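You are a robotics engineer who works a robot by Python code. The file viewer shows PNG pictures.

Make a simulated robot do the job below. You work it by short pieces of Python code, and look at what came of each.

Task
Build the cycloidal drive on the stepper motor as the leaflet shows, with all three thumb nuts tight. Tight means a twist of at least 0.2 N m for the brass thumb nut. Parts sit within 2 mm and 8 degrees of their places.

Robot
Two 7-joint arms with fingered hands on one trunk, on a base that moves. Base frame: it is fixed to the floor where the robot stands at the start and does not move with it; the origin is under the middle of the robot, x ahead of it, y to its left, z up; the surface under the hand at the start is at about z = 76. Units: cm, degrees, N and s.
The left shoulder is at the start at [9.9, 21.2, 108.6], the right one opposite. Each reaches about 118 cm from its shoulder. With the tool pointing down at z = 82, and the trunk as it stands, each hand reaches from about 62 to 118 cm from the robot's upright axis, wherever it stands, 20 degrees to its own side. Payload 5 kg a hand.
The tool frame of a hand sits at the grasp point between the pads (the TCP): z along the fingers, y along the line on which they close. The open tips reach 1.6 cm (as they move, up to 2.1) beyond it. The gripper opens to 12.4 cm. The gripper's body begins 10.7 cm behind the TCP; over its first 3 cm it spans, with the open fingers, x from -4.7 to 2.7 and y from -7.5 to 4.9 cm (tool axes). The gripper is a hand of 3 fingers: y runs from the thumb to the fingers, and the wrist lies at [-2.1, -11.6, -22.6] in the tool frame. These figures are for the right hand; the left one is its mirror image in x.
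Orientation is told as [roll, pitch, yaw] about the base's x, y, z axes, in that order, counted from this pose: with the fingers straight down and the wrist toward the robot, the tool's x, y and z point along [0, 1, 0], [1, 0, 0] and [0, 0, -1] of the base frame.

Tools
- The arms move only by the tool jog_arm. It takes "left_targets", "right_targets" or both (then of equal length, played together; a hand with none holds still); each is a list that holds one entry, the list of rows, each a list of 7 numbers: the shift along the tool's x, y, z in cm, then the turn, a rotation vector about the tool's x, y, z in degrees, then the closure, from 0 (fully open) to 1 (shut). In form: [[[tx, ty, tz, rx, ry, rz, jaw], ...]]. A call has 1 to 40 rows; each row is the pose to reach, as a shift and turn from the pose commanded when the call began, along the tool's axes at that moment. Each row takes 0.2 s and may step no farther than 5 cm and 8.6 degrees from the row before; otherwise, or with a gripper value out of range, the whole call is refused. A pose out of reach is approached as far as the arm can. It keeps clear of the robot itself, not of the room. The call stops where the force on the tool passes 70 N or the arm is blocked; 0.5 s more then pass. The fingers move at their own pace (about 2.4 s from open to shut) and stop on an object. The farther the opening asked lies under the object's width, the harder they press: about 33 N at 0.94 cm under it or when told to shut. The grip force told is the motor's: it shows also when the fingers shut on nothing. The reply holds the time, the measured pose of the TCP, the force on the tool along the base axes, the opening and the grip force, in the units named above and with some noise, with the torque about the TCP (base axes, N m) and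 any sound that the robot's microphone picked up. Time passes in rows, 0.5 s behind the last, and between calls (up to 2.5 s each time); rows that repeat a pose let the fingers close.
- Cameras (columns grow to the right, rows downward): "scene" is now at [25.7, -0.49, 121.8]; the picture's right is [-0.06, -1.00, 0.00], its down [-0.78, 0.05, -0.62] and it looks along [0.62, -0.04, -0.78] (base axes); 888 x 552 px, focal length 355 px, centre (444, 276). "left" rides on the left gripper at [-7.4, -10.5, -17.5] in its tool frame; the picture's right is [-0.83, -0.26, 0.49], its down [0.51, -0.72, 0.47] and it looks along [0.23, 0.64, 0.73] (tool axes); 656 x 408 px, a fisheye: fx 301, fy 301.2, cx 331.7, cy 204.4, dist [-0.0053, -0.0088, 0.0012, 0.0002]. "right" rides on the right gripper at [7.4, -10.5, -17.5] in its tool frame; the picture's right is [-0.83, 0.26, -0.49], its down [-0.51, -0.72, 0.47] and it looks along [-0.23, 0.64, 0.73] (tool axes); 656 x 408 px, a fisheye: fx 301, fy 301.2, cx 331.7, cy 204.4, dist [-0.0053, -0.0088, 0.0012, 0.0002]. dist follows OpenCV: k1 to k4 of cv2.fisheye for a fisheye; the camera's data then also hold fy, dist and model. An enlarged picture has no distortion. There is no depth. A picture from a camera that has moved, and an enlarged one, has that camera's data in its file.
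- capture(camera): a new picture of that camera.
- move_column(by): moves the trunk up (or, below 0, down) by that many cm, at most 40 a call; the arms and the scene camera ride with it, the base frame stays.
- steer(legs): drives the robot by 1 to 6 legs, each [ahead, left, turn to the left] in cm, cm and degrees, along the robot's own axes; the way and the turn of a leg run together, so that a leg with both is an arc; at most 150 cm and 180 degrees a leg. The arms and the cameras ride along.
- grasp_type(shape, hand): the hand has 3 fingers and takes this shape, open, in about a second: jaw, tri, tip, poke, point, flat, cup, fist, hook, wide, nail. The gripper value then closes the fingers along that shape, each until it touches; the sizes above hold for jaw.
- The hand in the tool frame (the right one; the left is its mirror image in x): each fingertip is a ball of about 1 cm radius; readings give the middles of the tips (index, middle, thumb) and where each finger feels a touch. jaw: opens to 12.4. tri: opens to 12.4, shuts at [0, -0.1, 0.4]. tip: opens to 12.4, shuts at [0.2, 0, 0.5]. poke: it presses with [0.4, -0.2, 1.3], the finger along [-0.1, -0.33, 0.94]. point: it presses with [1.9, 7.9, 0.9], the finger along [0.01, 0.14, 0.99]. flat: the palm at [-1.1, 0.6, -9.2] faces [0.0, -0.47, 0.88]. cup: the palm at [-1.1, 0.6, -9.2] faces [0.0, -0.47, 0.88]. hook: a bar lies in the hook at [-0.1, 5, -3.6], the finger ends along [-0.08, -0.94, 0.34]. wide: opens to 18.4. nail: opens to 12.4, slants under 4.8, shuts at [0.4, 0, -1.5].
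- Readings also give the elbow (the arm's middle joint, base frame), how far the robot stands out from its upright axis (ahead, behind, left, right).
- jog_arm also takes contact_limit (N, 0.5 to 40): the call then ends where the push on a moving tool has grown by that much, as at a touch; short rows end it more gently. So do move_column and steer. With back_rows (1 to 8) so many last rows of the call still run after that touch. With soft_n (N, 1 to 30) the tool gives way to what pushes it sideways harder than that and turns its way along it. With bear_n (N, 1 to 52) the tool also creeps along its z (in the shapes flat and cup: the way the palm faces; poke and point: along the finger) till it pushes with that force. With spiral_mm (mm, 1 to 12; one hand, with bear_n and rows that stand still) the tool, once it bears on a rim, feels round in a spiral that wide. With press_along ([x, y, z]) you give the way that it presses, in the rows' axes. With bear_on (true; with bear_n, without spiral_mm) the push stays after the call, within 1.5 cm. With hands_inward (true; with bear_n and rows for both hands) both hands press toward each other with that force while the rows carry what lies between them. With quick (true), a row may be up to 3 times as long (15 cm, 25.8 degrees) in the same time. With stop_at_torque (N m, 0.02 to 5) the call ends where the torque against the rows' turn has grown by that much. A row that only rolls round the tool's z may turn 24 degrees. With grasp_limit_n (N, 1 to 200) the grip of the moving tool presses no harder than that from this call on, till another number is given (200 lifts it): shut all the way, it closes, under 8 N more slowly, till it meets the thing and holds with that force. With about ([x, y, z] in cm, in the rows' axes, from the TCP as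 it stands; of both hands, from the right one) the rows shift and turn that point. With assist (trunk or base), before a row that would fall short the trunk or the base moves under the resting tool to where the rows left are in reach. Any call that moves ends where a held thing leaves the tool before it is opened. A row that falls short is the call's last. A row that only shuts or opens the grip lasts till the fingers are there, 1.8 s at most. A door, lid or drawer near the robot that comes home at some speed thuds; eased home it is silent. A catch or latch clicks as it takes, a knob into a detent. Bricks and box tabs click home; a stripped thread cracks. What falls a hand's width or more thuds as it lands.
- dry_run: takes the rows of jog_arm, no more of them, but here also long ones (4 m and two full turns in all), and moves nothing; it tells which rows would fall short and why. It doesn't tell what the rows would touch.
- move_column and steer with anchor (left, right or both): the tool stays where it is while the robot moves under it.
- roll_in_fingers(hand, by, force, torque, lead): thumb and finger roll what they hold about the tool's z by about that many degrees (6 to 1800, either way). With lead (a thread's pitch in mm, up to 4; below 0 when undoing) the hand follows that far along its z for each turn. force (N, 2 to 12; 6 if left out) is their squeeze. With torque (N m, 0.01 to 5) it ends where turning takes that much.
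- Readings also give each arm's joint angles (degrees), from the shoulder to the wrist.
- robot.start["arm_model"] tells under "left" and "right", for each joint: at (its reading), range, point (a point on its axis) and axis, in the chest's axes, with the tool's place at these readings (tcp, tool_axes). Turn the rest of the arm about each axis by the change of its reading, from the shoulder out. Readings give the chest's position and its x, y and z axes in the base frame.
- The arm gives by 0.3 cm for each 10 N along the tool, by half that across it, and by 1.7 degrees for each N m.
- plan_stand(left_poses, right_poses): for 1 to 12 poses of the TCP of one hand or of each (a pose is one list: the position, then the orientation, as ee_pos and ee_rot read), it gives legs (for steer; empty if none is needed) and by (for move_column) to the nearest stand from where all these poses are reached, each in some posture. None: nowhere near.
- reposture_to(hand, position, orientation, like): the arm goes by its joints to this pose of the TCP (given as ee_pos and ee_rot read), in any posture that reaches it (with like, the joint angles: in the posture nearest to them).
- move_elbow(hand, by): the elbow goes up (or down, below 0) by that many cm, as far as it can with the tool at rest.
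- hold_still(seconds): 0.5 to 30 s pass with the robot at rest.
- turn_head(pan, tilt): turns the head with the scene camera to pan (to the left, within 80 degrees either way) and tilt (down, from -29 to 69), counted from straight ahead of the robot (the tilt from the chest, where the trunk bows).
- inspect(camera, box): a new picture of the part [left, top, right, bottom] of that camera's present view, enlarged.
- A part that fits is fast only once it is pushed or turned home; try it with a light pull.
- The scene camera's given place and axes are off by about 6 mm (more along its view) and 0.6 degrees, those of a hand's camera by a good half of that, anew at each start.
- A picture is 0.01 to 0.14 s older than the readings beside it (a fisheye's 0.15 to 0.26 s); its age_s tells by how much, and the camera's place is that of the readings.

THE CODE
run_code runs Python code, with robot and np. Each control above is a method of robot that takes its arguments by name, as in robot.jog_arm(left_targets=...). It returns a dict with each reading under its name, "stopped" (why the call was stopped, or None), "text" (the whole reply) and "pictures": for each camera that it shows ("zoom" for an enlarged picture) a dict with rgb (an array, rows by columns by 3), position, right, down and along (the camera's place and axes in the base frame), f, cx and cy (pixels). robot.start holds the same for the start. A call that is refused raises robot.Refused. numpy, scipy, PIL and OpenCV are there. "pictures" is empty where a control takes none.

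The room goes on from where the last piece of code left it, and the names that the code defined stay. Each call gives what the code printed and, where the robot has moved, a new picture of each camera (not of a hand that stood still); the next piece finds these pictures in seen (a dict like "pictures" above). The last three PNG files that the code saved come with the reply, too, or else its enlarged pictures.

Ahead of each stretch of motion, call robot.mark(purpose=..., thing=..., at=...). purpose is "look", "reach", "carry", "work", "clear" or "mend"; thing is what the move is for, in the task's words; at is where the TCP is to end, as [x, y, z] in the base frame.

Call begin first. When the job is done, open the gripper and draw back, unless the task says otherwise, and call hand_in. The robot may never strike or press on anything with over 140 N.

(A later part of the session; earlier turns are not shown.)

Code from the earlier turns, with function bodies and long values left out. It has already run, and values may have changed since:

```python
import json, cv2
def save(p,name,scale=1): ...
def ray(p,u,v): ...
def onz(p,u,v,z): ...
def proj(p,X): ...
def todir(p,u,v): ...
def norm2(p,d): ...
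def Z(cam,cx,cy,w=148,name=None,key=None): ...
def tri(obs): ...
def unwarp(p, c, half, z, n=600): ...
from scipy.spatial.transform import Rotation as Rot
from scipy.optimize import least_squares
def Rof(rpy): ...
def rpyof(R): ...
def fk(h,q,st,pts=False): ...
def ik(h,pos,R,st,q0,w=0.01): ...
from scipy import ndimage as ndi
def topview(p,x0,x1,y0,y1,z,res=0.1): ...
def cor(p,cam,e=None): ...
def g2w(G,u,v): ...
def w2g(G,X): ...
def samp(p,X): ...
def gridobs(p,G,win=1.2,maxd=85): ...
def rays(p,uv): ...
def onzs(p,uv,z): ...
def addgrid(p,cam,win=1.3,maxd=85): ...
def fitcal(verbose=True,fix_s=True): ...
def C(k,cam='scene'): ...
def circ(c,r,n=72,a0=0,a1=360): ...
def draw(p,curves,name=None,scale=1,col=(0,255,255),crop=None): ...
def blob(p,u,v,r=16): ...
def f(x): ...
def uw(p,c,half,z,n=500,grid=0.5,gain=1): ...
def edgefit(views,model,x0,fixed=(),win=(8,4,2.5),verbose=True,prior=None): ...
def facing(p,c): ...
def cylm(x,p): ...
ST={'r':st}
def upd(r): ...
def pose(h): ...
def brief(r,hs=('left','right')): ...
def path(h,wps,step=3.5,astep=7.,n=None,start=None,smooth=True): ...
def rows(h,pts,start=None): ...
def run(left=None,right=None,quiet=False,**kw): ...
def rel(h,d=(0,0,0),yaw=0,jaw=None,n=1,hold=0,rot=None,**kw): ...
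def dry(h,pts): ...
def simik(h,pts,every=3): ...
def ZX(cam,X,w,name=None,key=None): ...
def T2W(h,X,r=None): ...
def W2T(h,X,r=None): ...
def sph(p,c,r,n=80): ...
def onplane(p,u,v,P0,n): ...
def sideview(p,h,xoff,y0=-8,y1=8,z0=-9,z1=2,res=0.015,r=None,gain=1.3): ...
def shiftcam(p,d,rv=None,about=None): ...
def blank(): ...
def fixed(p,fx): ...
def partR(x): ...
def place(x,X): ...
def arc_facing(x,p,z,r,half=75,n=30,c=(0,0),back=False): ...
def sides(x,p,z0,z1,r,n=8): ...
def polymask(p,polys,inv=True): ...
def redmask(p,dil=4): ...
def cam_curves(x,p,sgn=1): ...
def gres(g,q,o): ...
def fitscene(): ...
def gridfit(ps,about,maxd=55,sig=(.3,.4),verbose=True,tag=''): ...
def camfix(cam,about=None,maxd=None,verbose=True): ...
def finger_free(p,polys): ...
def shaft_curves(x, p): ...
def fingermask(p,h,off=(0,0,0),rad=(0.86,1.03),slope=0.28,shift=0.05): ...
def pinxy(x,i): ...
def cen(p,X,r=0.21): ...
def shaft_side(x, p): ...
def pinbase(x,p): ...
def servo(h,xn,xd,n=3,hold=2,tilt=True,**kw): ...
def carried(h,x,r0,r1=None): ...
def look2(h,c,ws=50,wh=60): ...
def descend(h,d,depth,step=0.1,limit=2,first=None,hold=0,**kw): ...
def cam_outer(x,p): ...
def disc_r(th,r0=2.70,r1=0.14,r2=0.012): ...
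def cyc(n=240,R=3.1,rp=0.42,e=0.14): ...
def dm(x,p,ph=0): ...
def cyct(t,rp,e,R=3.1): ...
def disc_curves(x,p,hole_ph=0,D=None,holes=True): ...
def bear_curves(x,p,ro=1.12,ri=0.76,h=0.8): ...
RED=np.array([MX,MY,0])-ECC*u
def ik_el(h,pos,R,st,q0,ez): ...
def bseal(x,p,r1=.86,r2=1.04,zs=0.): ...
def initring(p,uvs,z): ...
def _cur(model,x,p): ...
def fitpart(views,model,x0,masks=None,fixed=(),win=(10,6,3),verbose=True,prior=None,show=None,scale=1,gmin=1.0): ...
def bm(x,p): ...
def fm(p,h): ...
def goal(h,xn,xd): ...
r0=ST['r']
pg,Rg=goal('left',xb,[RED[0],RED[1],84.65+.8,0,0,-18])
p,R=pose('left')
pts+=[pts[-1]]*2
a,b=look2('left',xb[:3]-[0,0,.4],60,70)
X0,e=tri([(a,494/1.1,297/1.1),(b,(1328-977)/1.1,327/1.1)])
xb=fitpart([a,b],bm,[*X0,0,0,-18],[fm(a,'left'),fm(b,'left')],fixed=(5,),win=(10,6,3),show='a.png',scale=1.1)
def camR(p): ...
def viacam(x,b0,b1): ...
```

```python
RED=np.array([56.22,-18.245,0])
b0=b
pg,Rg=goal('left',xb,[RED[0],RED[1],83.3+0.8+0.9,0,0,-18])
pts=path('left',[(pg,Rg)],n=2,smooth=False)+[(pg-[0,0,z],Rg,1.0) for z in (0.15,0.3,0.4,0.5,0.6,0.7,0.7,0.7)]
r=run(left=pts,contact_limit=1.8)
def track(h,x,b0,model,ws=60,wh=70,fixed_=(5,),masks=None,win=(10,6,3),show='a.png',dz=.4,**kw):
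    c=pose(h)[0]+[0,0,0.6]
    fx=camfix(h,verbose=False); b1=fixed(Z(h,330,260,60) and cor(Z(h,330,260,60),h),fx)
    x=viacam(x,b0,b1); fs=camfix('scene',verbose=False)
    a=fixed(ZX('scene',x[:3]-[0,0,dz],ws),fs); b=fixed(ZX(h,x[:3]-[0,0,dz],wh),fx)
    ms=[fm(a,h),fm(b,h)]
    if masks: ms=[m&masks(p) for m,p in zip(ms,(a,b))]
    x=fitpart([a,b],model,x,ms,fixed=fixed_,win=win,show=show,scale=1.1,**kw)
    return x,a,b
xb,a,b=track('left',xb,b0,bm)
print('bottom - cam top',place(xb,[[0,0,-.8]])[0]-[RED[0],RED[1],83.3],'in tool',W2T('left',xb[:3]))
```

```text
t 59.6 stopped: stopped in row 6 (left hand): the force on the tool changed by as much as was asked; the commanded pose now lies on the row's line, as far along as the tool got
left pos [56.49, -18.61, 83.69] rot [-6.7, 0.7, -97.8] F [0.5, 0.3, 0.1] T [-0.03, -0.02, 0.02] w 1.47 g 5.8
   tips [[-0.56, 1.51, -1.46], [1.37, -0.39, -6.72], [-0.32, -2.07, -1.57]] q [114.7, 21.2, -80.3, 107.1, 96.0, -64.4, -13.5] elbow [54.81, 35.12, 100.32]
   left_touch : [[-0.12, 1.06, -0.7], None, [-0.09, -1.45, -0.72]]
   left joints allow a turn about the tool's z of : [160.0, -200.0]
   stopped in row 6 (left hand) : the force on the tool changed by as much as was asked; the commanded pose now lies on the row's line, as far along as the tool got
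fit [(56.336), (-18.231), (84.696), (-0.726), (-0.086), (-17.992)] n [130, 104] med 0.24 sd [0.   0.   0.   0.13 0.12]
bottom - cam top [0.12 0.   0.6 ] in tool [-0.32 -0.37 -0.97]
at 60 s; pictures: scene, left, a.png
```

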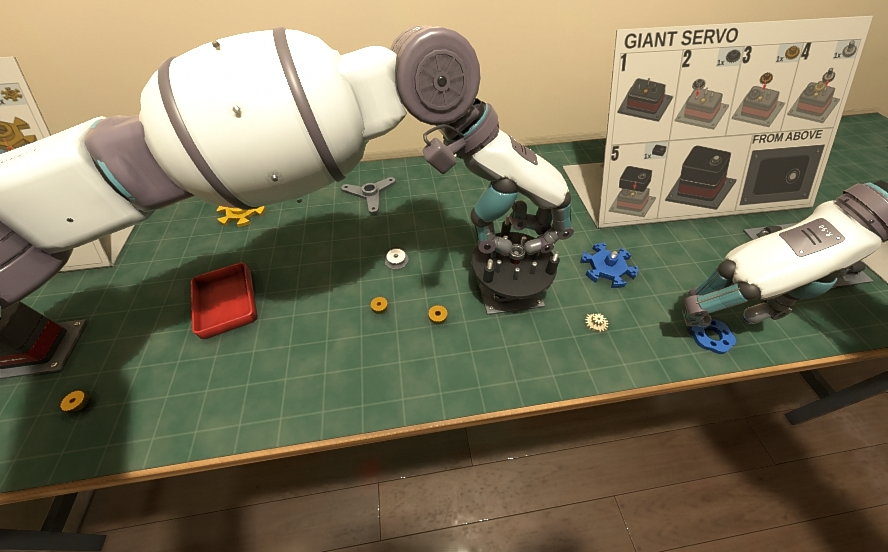

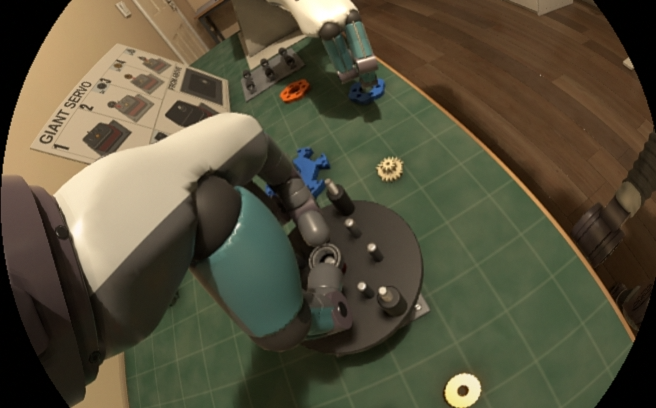

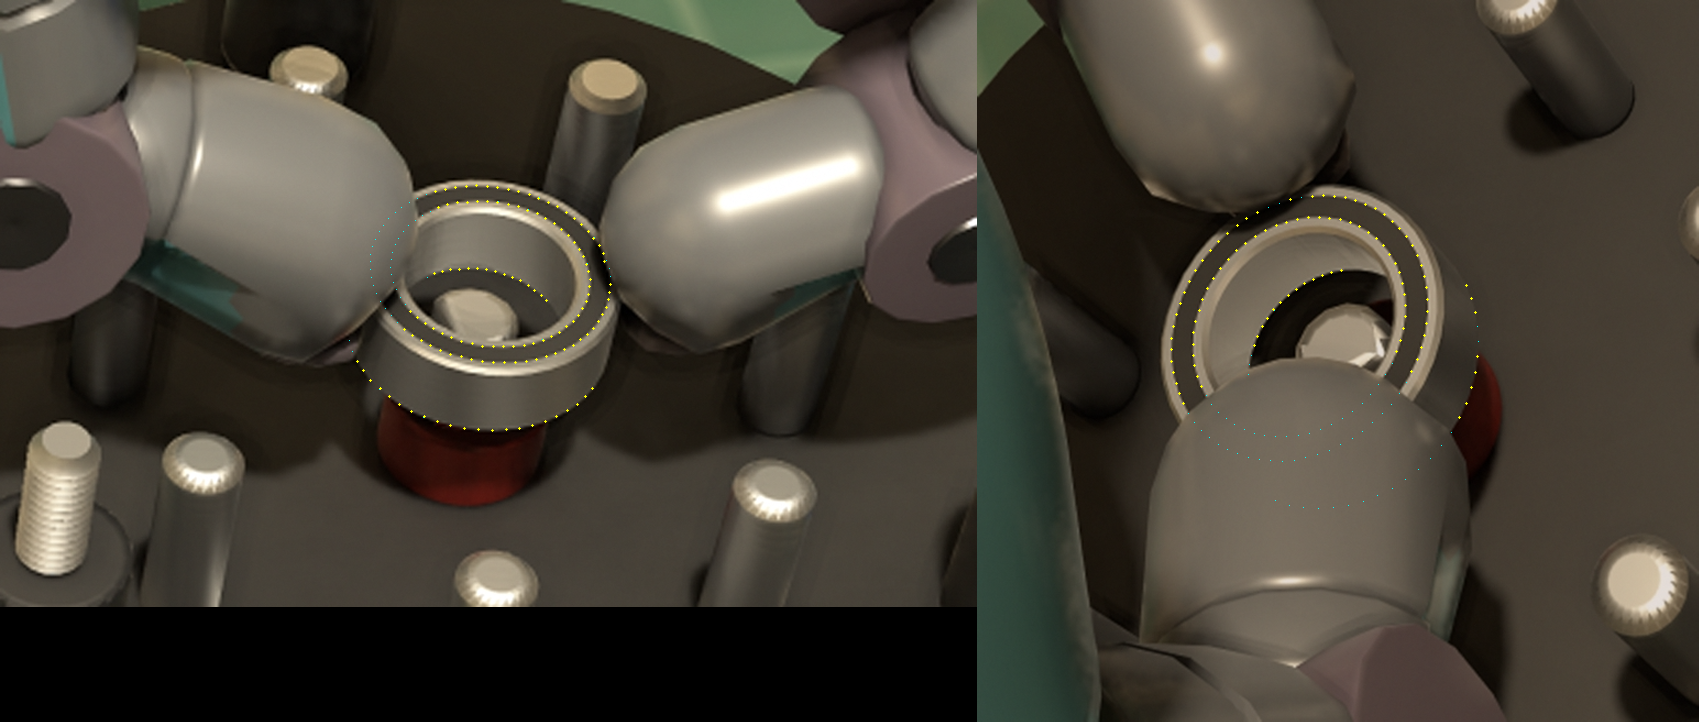

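```python
b0=b
descend('left',[-0.12,0],0.6,0.1,2.2,first=[0.0,0.05],hold=2)
xb,a,b=track('left',xb,b0,bm)
print('bottom - cam top',place(xb,[[0,0,-.8]])[0]-[RED[0],RED[1],83.3],'in tool',W2T('left',xb[:3]))
```

```text
t 60.9 stopped: stopped in row 4 (left hand): the force on the tool changed by as much as was asked; the commanded pose now lies on the row's line, as far along as the tool got
left pos [56.43, -18.49, 83.65] rot [-6.7, 0.7, -97.8] F [0.2, 0.5, 0.6] T [-0.04, 0.0, -0.03] w 1.46 g 4.6
   tips [[-0.5, 1.61, -1.4], [1.37, -0.39, -6.72], [-0.42, -2.12, -1.67]] q [114.6, 21.3, -80.3, 107.3, 95.9, -64.4, -13.4] elbow [54.81, 35.12, 100.32]
   left_touch : [[-0.2, 1.19, -0.69], None, [-0.16, -1.39, -0.7]]
   left joints allow a turn about the tool's z of : [160.0, -200.0]
   stopped in row 4 (left hand) : the force on the tool changed by as much as was asked; the commanded pose now lies on the row's line, as far along as the tool got
fit [(56.191), (-18.235), (84.694), (0.679), (-1.232), (-18.006)] n [134, 108] med 0.27 sd [0.   0.   0.   0.12 0.12]
bottom - cam top [-0.01  0.02  0.59] in tool [-0.39 -0.23 -1.  ]
at 61 s; pictures: scene, a.png
```

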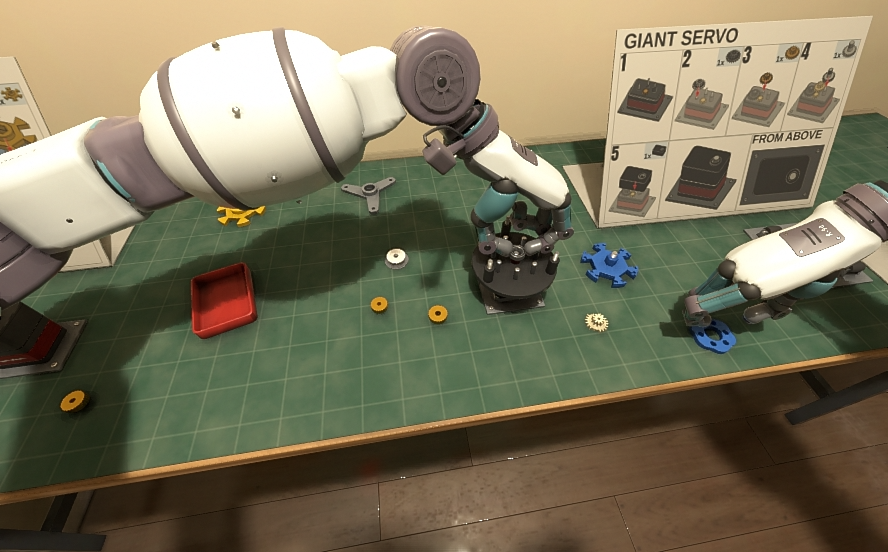

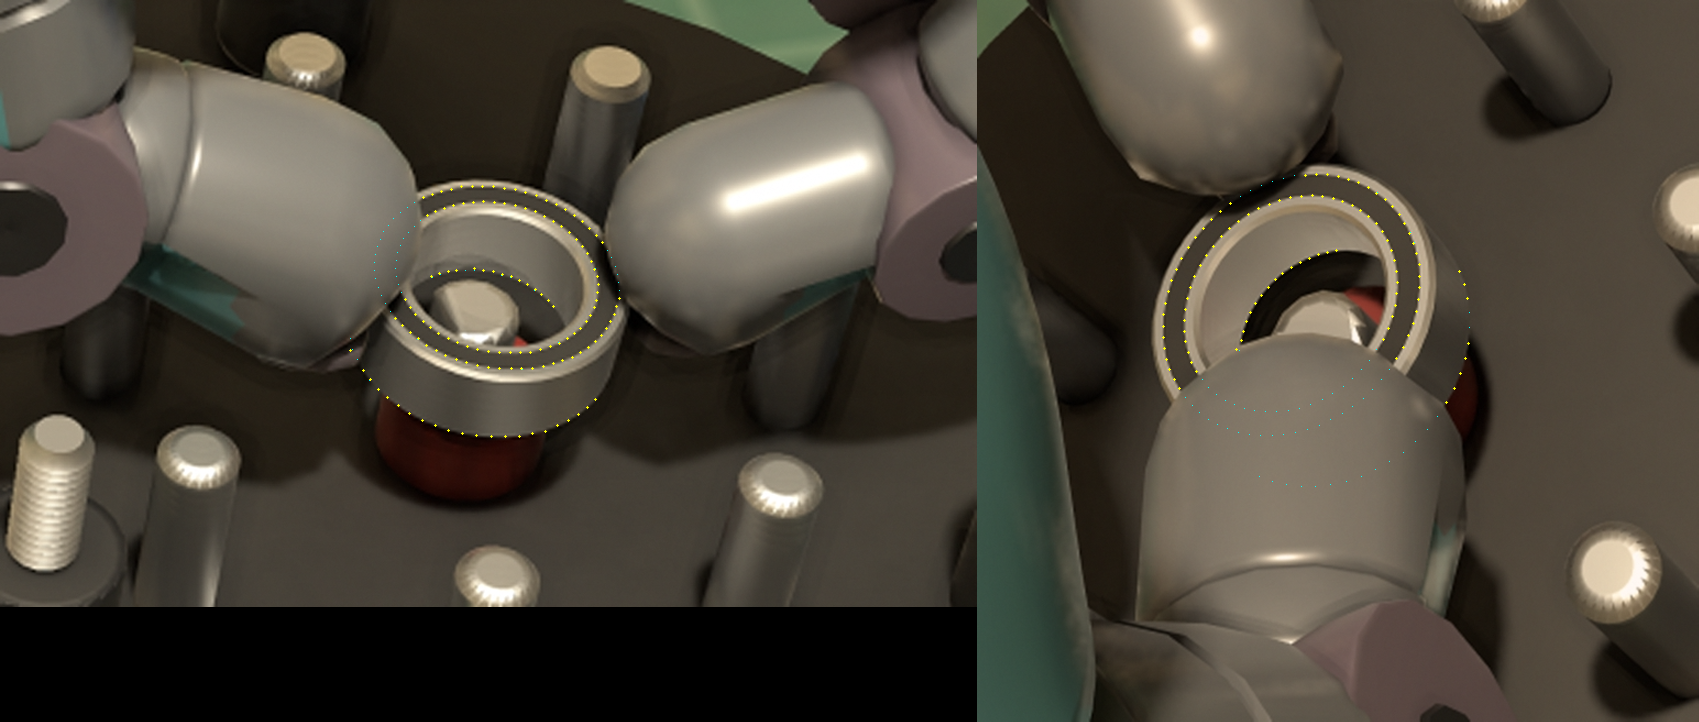

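```python
b0=b
r=rel('left',(0,0,0.06),n=1,hold=3,grasp_limit_n=1.5)
xb,a,b=track('left',xb,b0,bm)
print('bottom - cam top',place(xb,[[0,0,-.8]])[0]-[RED[0],RED[1],83.3],'in tool',W2T('left',xb[:3]))
```

```text
t 62.2 stopped: None
left pos [56.44, -18.51, 83.65] rot [-6.7, 0.7, -97.8] F [0.2, 0.7, 1.3] T [-0.05, 0.0, 0.0] w 1.45 g 1.4
   tips [[-0.5, 1.61, -1.4], [1.34, -0.45, -6.24], [-0.29, -2.09, -1.57]] q [114.6, 21.2, -80.3, 107.3, 95.9, -64.4, -13.4] elbow [54.81, 35.12, 100.32]
   left_mean force : [-0.3, 0.32, 1.23]
   left_touch : [[-0.06, 1.71, -0.7], None, [-0.13, -1.41, -0.67]]
   right_mean force : [-0.49, -0.06, -0.27]
   left joints allow a turn about the tool's z of : [160.0, -200.0]
fit [(56.2), (-18.216), (84.646), (-1.272), (-7.731), (-18.01)] n [135, 110] med 0.19 sd [0.   0.   0.   0.13 0.12]
bottom - cam top [0.09 0.01 0.55] in tool [-0.39 -0.27 -0.95]
at 62 s; pictures: scene, a.png
```

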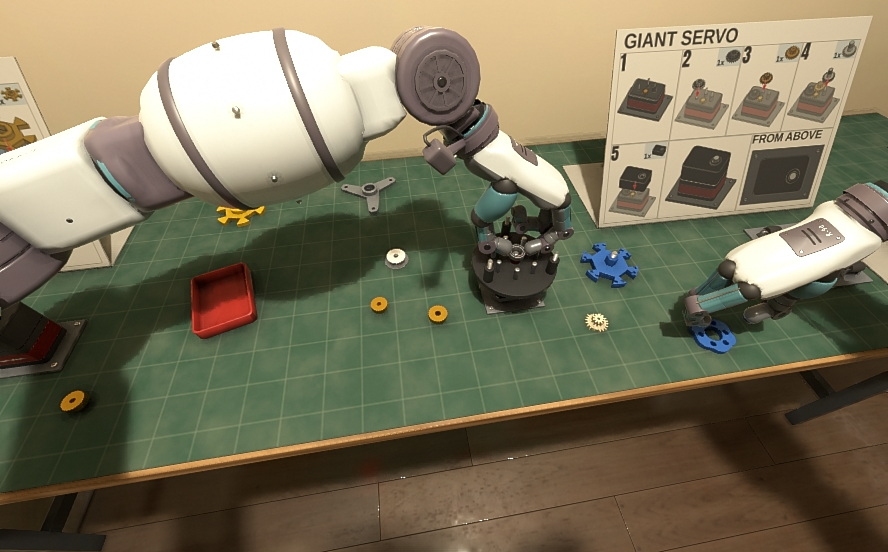

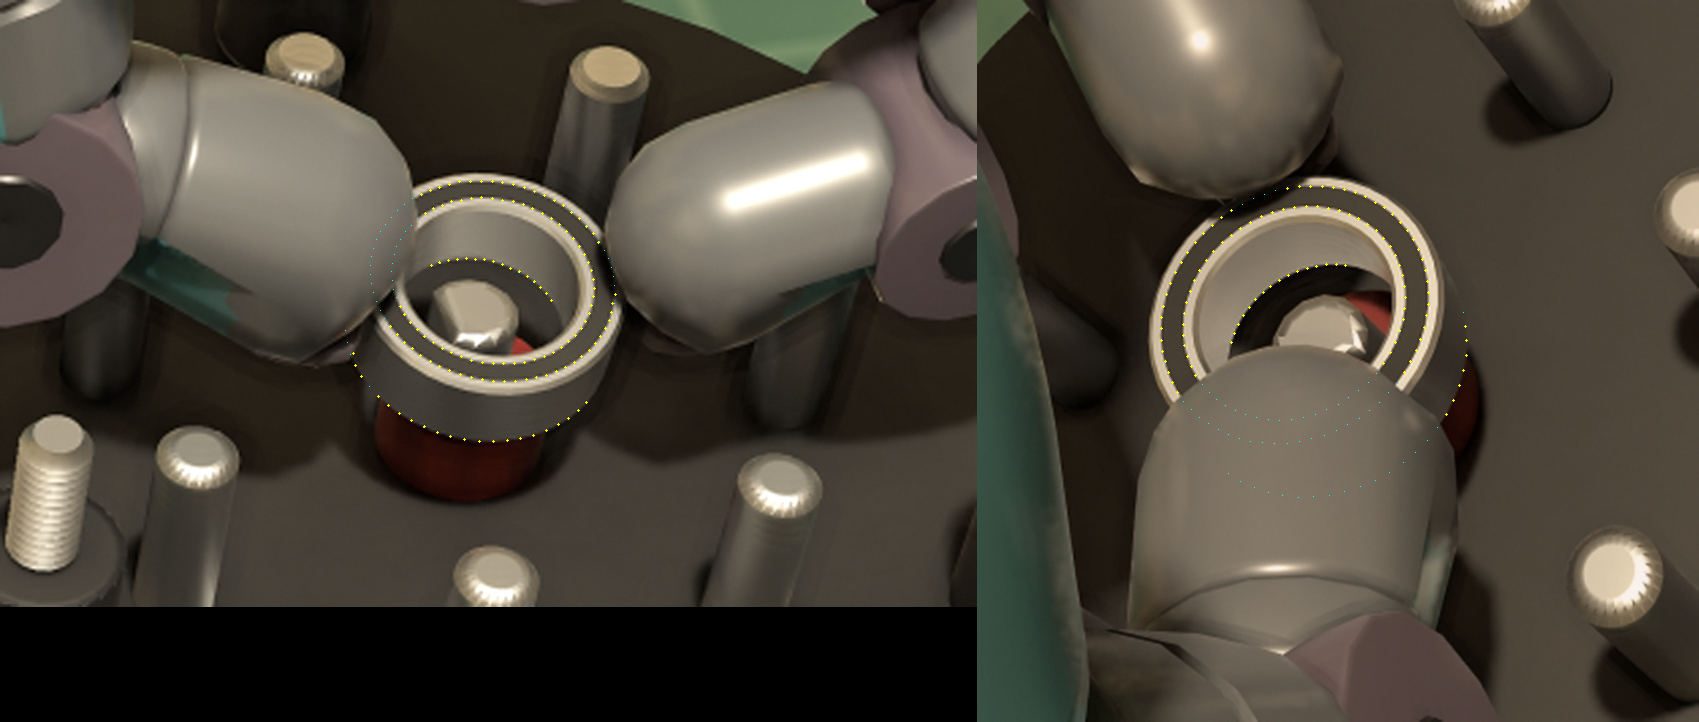

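```python
b0=b
servo('left',xb,[RED[0],RED[1],84.72,0,0.5,-18],n=2,hold=2,grasp_limit_n=5)
xb,a,b=track('left',xb,b0,bm)
print('bottom - cam top',place(xb,[[0,0,-.8]])[0]-[RED[0],RED[1],83.3],'in tool',W2T('left',xb[:3]))
```

```text
t 63.1 stopped: None
left pos [56.29, -18.65, 83.77] rot [-15.2, 1.2, -98.0] F [-0.9, -0.2, 0.3] T [0.0, -0.02, -0.02] w 1.4 g 4.7
   tips [[-0.64, 1.61, -1.42], [1.28, -0.26, -6.77], [-0.33, -2.15, -1.61]] q [113.3, 19.7, -79.0, 102.3, 103.2, -68.2, -15.0] elbow [54.94, 33.97, 99.1]
   left_mean force : [0.09, 0.23, -0.06]
   left_touch : [[-0.05, 0.92, -0.58], None, [-0.2, -1.31, -0.63]]
   right_mean force : [0.42, -0.16, 0.17]
   left joints allow a turn about the tool's z of : [150.0, -210.0]
fit [(56.185), (-18.253), (84.684), (2.388), (-0.524), (-18.067)] n [137, 108] med 0.43 sd [0.   0.   0.   0.12 0.12]
bottom - cam top [-0.03  0.03  0.58] in tool [-0.39 -0.4  -0.83]
at 63 s; pictures: scene, left, a.png
```

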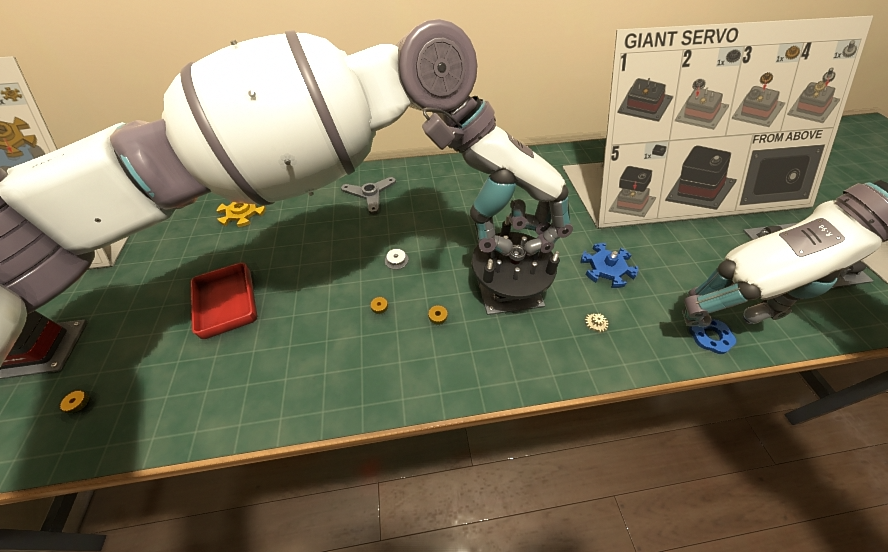

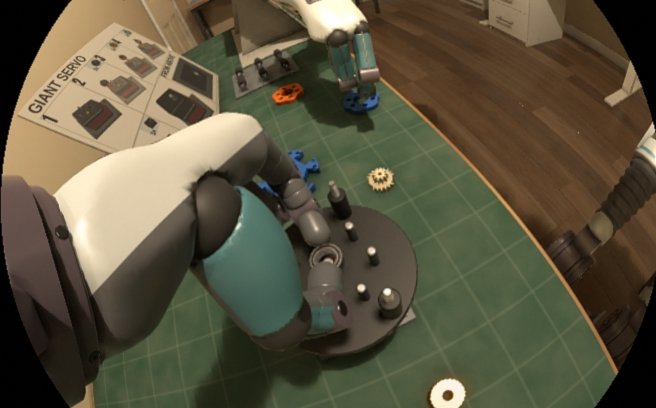

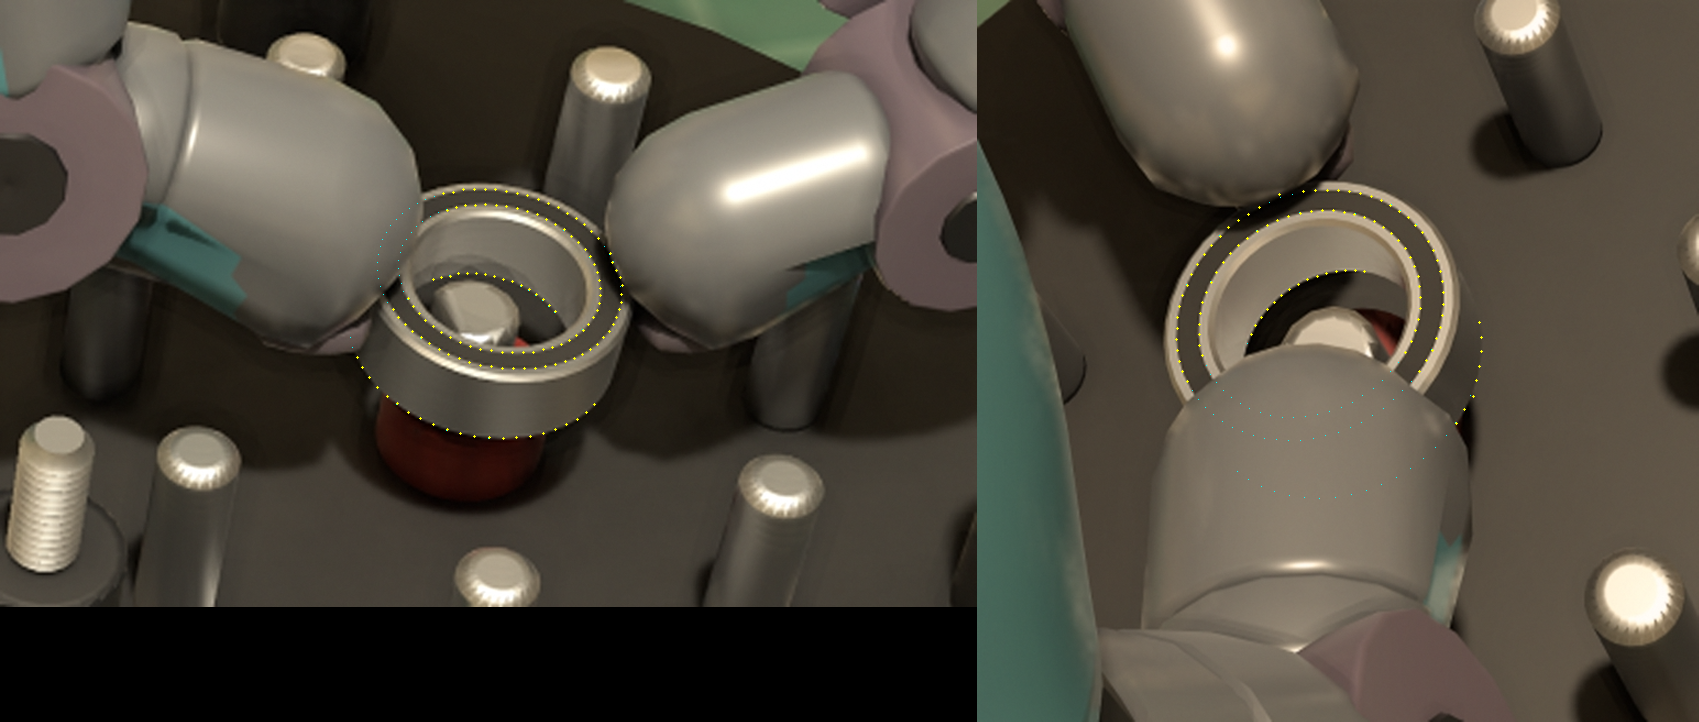

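```python
robot.mark(purpose='clear',thing='first bearing',at=[56.3,-18.6,88.5])
r=rel('left',(0,0,0),jaw=0.81,n=1,hold=2)
a,b=look2('left',np.array([RED[0],RED[1],83.3]),60,70); save(np.hstack([np.pad(a['rgb'],((0,104),(0,0),(0,0))),b['rgb']]),'a.png')
```

```text
t 64.7 stopped: None
left pos [56.31, -18.63, 83.82] rot [-15.1, 1.2, -97.9] F [-0.5, 1.0, 1.6] T [-0.05, -0.01, 0.0] w 2.51 g 0.1
   tips [[-0.53, 2.21, -1.46], [1.33, -0.3, -6.02], [-0.29, -2.34, -1.64]] q [113.3, 19.8, -79.0, 102.3, 103.2, -68.2, -15.0] elbow [54.94, 33.97, 99.1]
   left_mean force : [-0.21, 0.56, 0.54]
   left_touch : [[-0.03, 2.58, -0.65], None, None]
   right_mean force : [0.05, -0.09, 0.04]
   left joints allow a turn about the tool's z of : [150.0, -210.0]
at 65 s; pictures: scene, left, a.png
```

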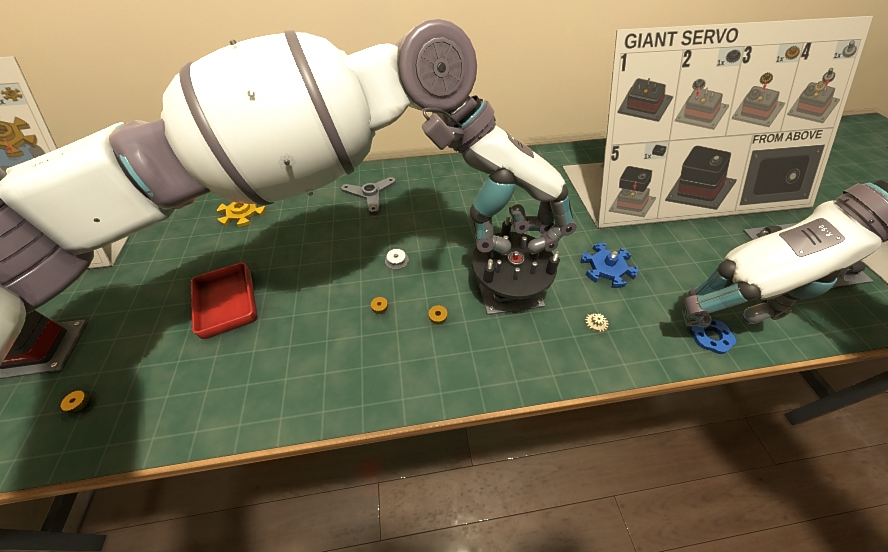

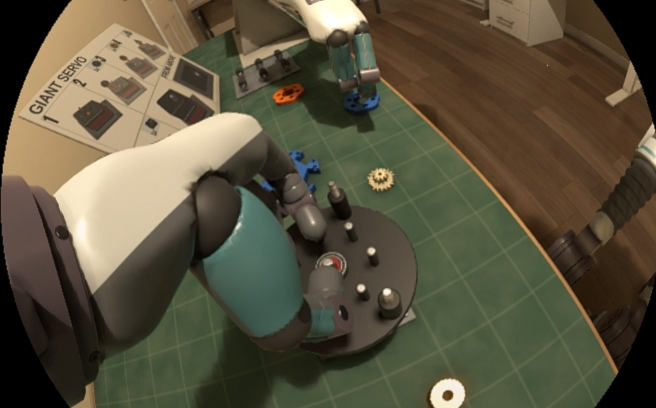

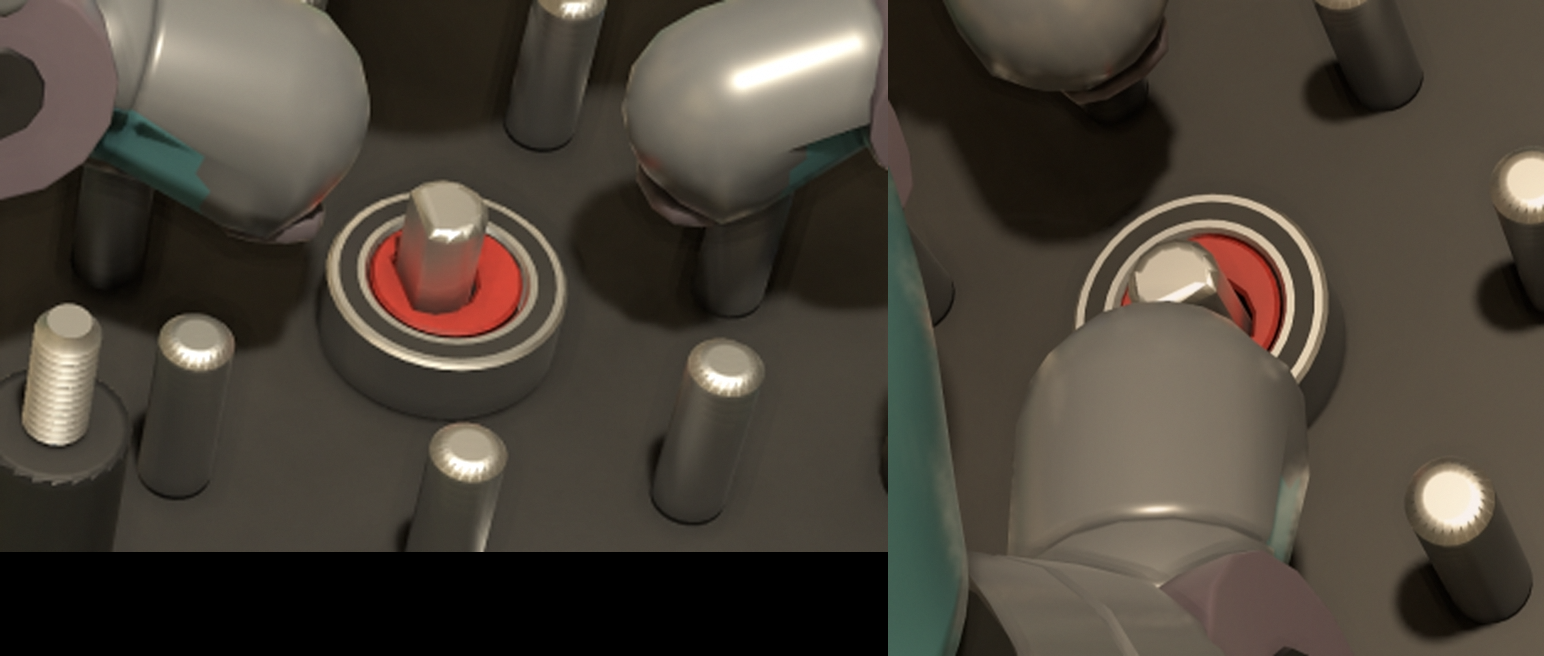

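```python
xb=fitpart([a,b],lambda x,p:bm(x,p)[:2],[RED[0],RED[1],83.3,0,0,0],[fm(a,'left'),fm(b,'left')],fixed=(5,),win=(8,5,3))
BEAR1=xb.copy()
W=C('washer1'); WR=C('washerR')
def wm(x,p): return [place(x,arc_facing(x,p,0,x[6],85,40,back=True)),place(x,arc_facing(x,p,-x[7],x[6],70,40))]
c=onz(W,1359-888,238,77.3)
xw=fitpart([W,WR],wm,[*c,0,0,0,1.6,.15],fixed=(3,4,5),win=(10,6,3),show='a.png')
p,R=pose('left')
robot.mark(purpose='reach',thing='blue disc (right hand); washer (left hand)',at=[42.15,-43.45,76.9])
Rr=Rof([0,0,82.45]); tr=np.array([41.8,-43.43,0])-0.3*Rr[:,0]+0.03*Rr[:,1]
Lp=path('left',[(p+[0,0,1.5],None),(p+[0.3,0.5,5],None),([63,-3,89],[0,0,-80],0.7),([65.5,1,86],None,0.68)],step=3)
Rp=path('right',[([tr[0],tr[1],76.9],Rr,0.59)],n=len(Lp)-2)
r=run(left=Lp,right=Rp+[Rp[-1]]*2)
a,b=look2('right',np.array([41.8,-43.43,77.3]),110,130)
save(a,'b.png',1.3); save(b,'c.png',1.3)
print(W2T('right',[41.8,-43.43,76.9]))
```

```text
fit [(56.186), (-18.262), (83.287), (0.07), (0.07), (0.0)] n [116, 72] med 0.17 sd [0.   0.   0.   0.15 0.16]
fit [(65.842), (-1.631), (77.124), (0.0), (0.0), (0.0), (1.541), (0.146)] n [78, 79] med 0.13 sd [0.03 0.   0.03 0.   0.01]
t 67.3 stopped: None
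left pos [65.52, 1.12, 85.8] rot [-0.3, -0.3, -80.3] F [-0.3, -0.6, -0.3] T [-0.01, -0.03, 0.0] w 3.92 g 0.1
   tips [[-0.48, 2.91, -1.46], [1.32, -0.4, -5.66], [-0.27, -3.06, -1.73]] q [114.4, 44.3, -76.0, 113.7, 93.0, -62.2, -13.7] elbow [45.74, 51.91, 102.01]
right pos [42.12, -43.37, 76.84] rot [0.3, 0.0, 82.1] F [-0.6, -0.9, 0.6] T [0.03, -0.03, 0.04] w 5.04 g 0.1
   tips [[0.34, 3.58, -1.3], [-1.27, -0.47, -5.67], [0.35, -3.54, -1.38]] q [-17.3, 69.9, 49.2, 126.1, 110.4, -75.7, -65.7] elbow [0.06, -67.0, 98.56]
   left joints allow a turn about the tool's z of : [170.0, -200.0]
   right joints allow a turn about the tool's z of : [70.0, -150.0]
[ 0.31 -0.1  -0.06]
at 67 s; pictures: scene, right, left, a.png, b.png, c.png
```

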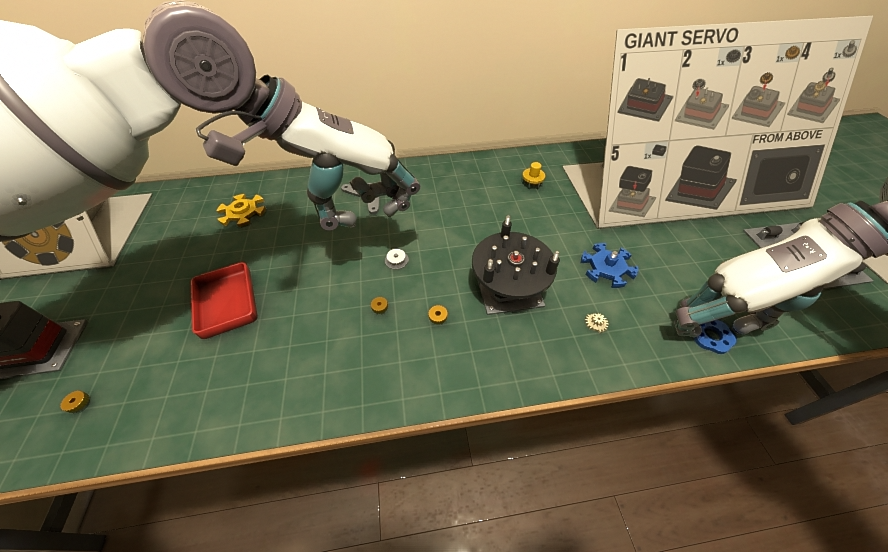

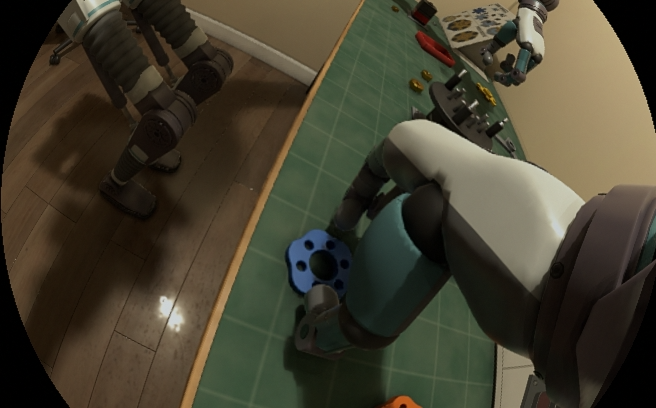

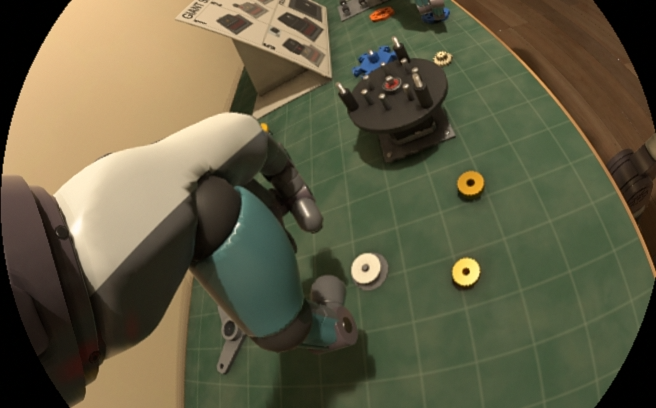

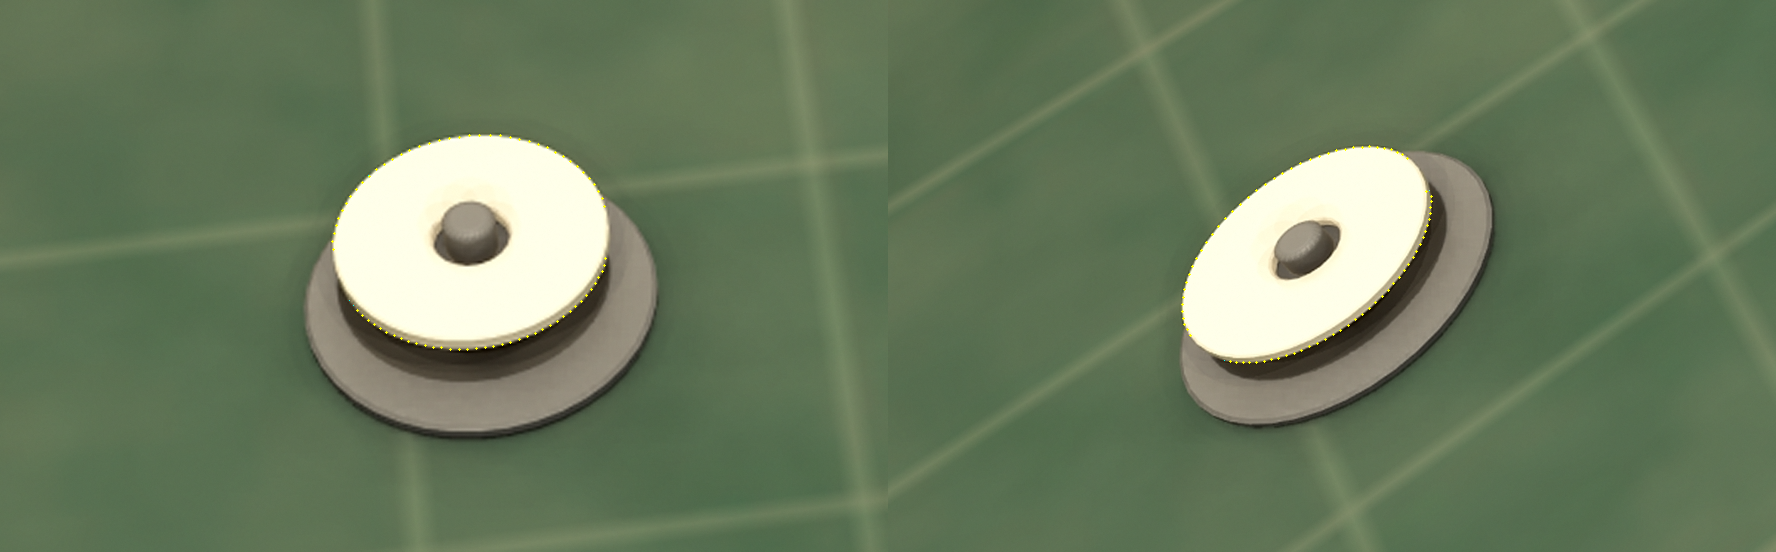

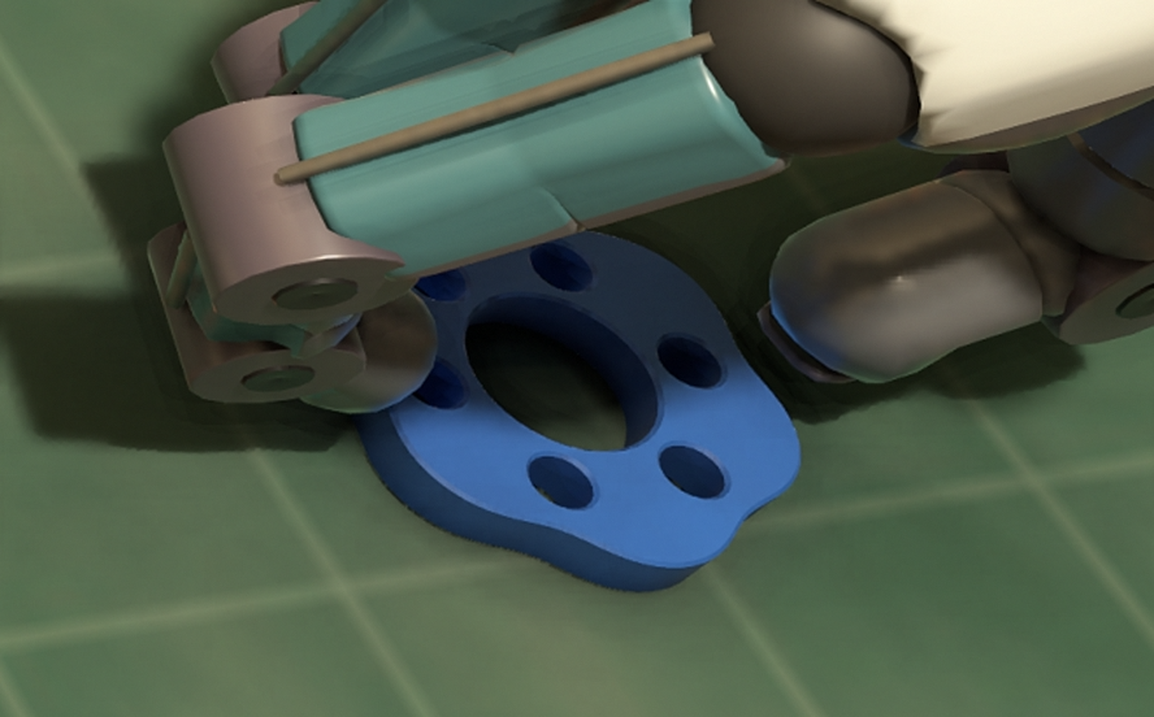

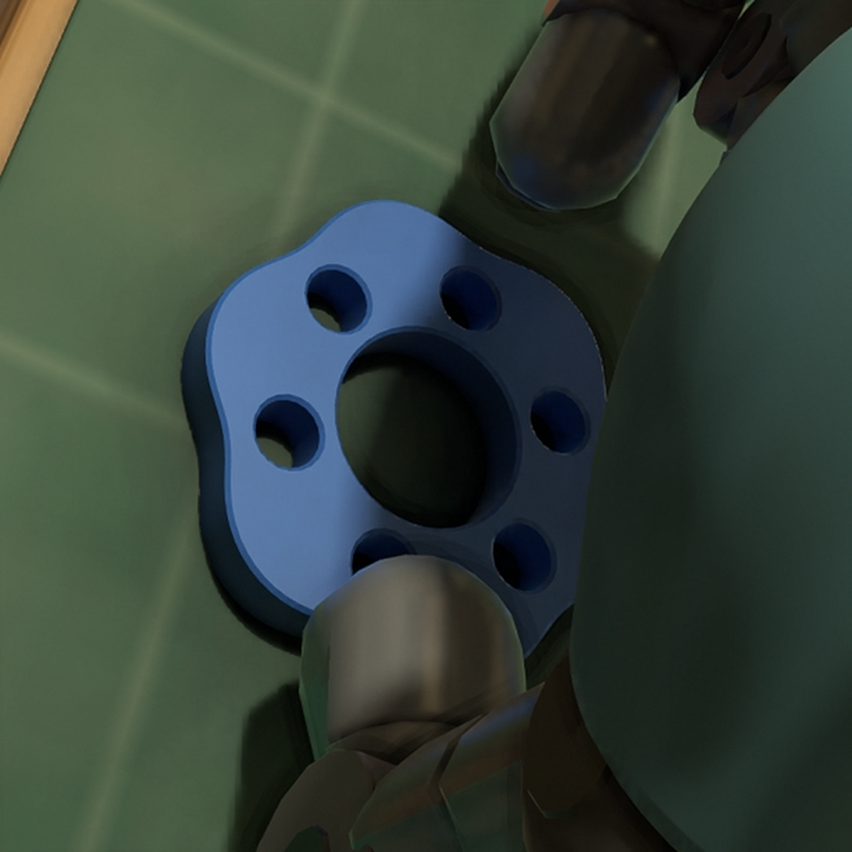

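```python
R=pose('right')[1]; c=np.array([41.8,-43.43,76.9])
for z in (77.25,77.4,77.55):
    print(z,'thumb',[((onz(a,u_/1.3,v_/1.3,z)-c)@R)[:2].round(2) for u_,v_ in ((757,315),(775,345),(815,378))],'index',[((onz(b,u_/1.3,v_/1.3,z)-c)@R)[:2].round(2) for u_,v_ in ((497,172),(520,197),(548,210))])
fl=camfix('left'); p=fixed(ZX('left',[65.8,-1.6,77],60,'a.png'),fl)
xw=fitpart([W,WR,p],wm,xw,fixed=(3,4,5),win=(10,6,3))
```

```text
77.25 thumb [array([-0.43, -2.75]), array([ 0.02, -2.72]), array([ 0.54, -2.96])] index [array([0.34, 3.38]), array([-0.05,  3.22]), array([-0.46,  3.27])]
77.4 thumb [array([-0.36, -2.6 ]), array([ 0.1 , -2.58]), array([ 0.62, -2.82])] index [array([0.4 , 3.26]), array([0.01, 3.11]), array([-0.4 ,  3.15])]
77.55 thumb [array([-0.28, -2.46]), array([ 0.17, -2.43]), array([ 0.69, -2.67])] index [array([0.45, 3.15]), array([0.07, 2.99]), array([-0.34,  3.04])]
left fix [-0.26  0.1   0.27 -0.04  0.04 -0.05] n 138 med 0.25 sd [0.   0.   0.   0.01 0.01 0.01]
fit [(65.71), (-1.642), (77.276), (0.0), (0.0), (0.0), (1.532), (0.156)] n [79, 80, 75] med 0.3 sd [0.   0.   0.01 0.   0.01]
at 67 s; pictures: a.png
```

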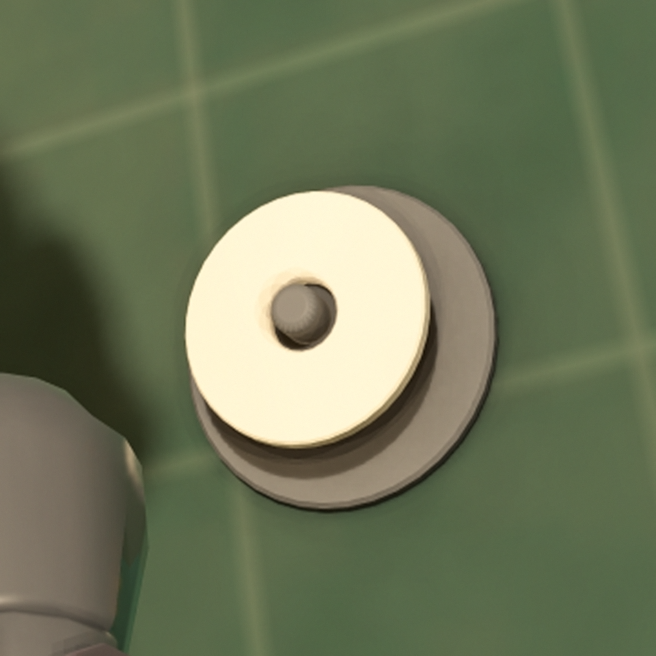

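```python
p,R=pose('right'); d=-0.27*R[:,1]-0.03*R[:,0]
pts=[(p+d+[0,0,-z],R,0.59) for z in (0.05,0.3,0.6,0.8,0.93,0.93)]
r=run(right=pts,contact_limit=2.2)
if not r['stopped']:
    r=rel('right',jaw=1.0,n=1,hold=1,grasp_limit_n=8)
    a=ZX('scene',[41.8,-43.43,77],110,'b.png')
    robot.mark(purpose='carry',thing='blue disc',at=[56.5,-18.3,84.2])
    r=rel('right',(0,0,1.6),n=2,hold=2)
    c=T2W('right',[0.3,0,-1.0]); a,b=look2('right',c,110,130)
    def bluemask(p,dil=4):
        im=p['rgb'].astype(float); m=(im[...,2]>1.15*im[...,1])&(im[...,2]>1.3*im[...,0])
        return ndi.binary_dilation(ndi.binary_opening(m,iterations=1),iterations=dil)
    xd=fitpart([a,b],disc_curves,[*c,0,0,82.45],[bluemask(a)&fm(a,'right'),bluemask(b)&fm(b,'right')],win=(18,12,6,3),show='a.png',scale=1.1)
    print('in tool',W2T('right',xd[:3]))
```

```text
t 68.8 stopped: None
right pos [42.21, -43.76, 75.94] rot [0.3, 0.0, 82.2] F [-0.5, 1.0, 2.0] T [-0.01, 0.02, -0.04] w 5.04 g 0.0
   tips [[0.34, 3.58, -1.3], [-1.27, -0.47, -5.67], [0.35, -3.54, -1.38]] q [-17.4, 69.9, 48.0, 125.4, 110.0, -75.0, -66.8] elbow [0.08, -67.03, 98.51]
   right_touch : [[0.45, 2.79, -0.67], None, None]
   right joints allow a turn about the tool's z of : [70.0, -140.0]
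t 70.1 stopped: None
right pos [42.21, -43.77, 75.96] rot [0.3, 0.0, 82.1] F [0.3, 0.2, 0.8] T [0.0, 0.04, -0.02] w 4.38 g 8.2
   tips [[0.35, 3.26, -1.38], [-1.19, -0.33, -6.56], [0.34, -3.39, -1.6]] q [-17.3, 69.8, 48.1, 125.4, 110.0, -75.0, -66.8] elbow [0.08, -67.03, 98.51]
   left_mean force : [-0.16, -0.1, 0.3]
   right_mean force : [0.0, -0.07, 0.5]
   right_touch : [[-0.07, 2.62, -0.68], None, [-0.22, -2.68, -0.52]]
   right joints allow a turn about the tool's z of : [70.0, -140.0]
t 71.1 stopped: None
right pos [42.16, -43.62, 77.41] rot [0.3, 0.0, 82.1] F [0.4, -0.7, 0.3] T [0.0, 0.03, -0.06] w 4.37 g 8.5
   tips [[0.35, 3.26, -1.38], [-1.16, -0.27, -7.13], [0.34, -3.39, -1.6]] q [-16.7, 69.6, 49.7, 126.1, 110.7, -76.7, -65.5] elbow [-0.01, -67.08, 97.89]
   left_mean force : [-0.23, -0.33, -0.34]
   right_mean force : [-0.35, -0.09, 0.22]
   right_touch : [[-0.15, 2.72, -0.67], None, [-0.14, -2.6, -0.53]]
   right joints allow a turn about the tool's z of : [70.0, -140.0]
fit [(41.689), (-43.403), (78.442), (-0.458), (-1.901), (83.065)] n [254, 257] med 0.36 sd [0.   0.   0.   0.06 0.08 0.08]
in tool [ 0.5   0.15 -1.03]
at 71 s; pictures: scene, right, b.png, a.png
```

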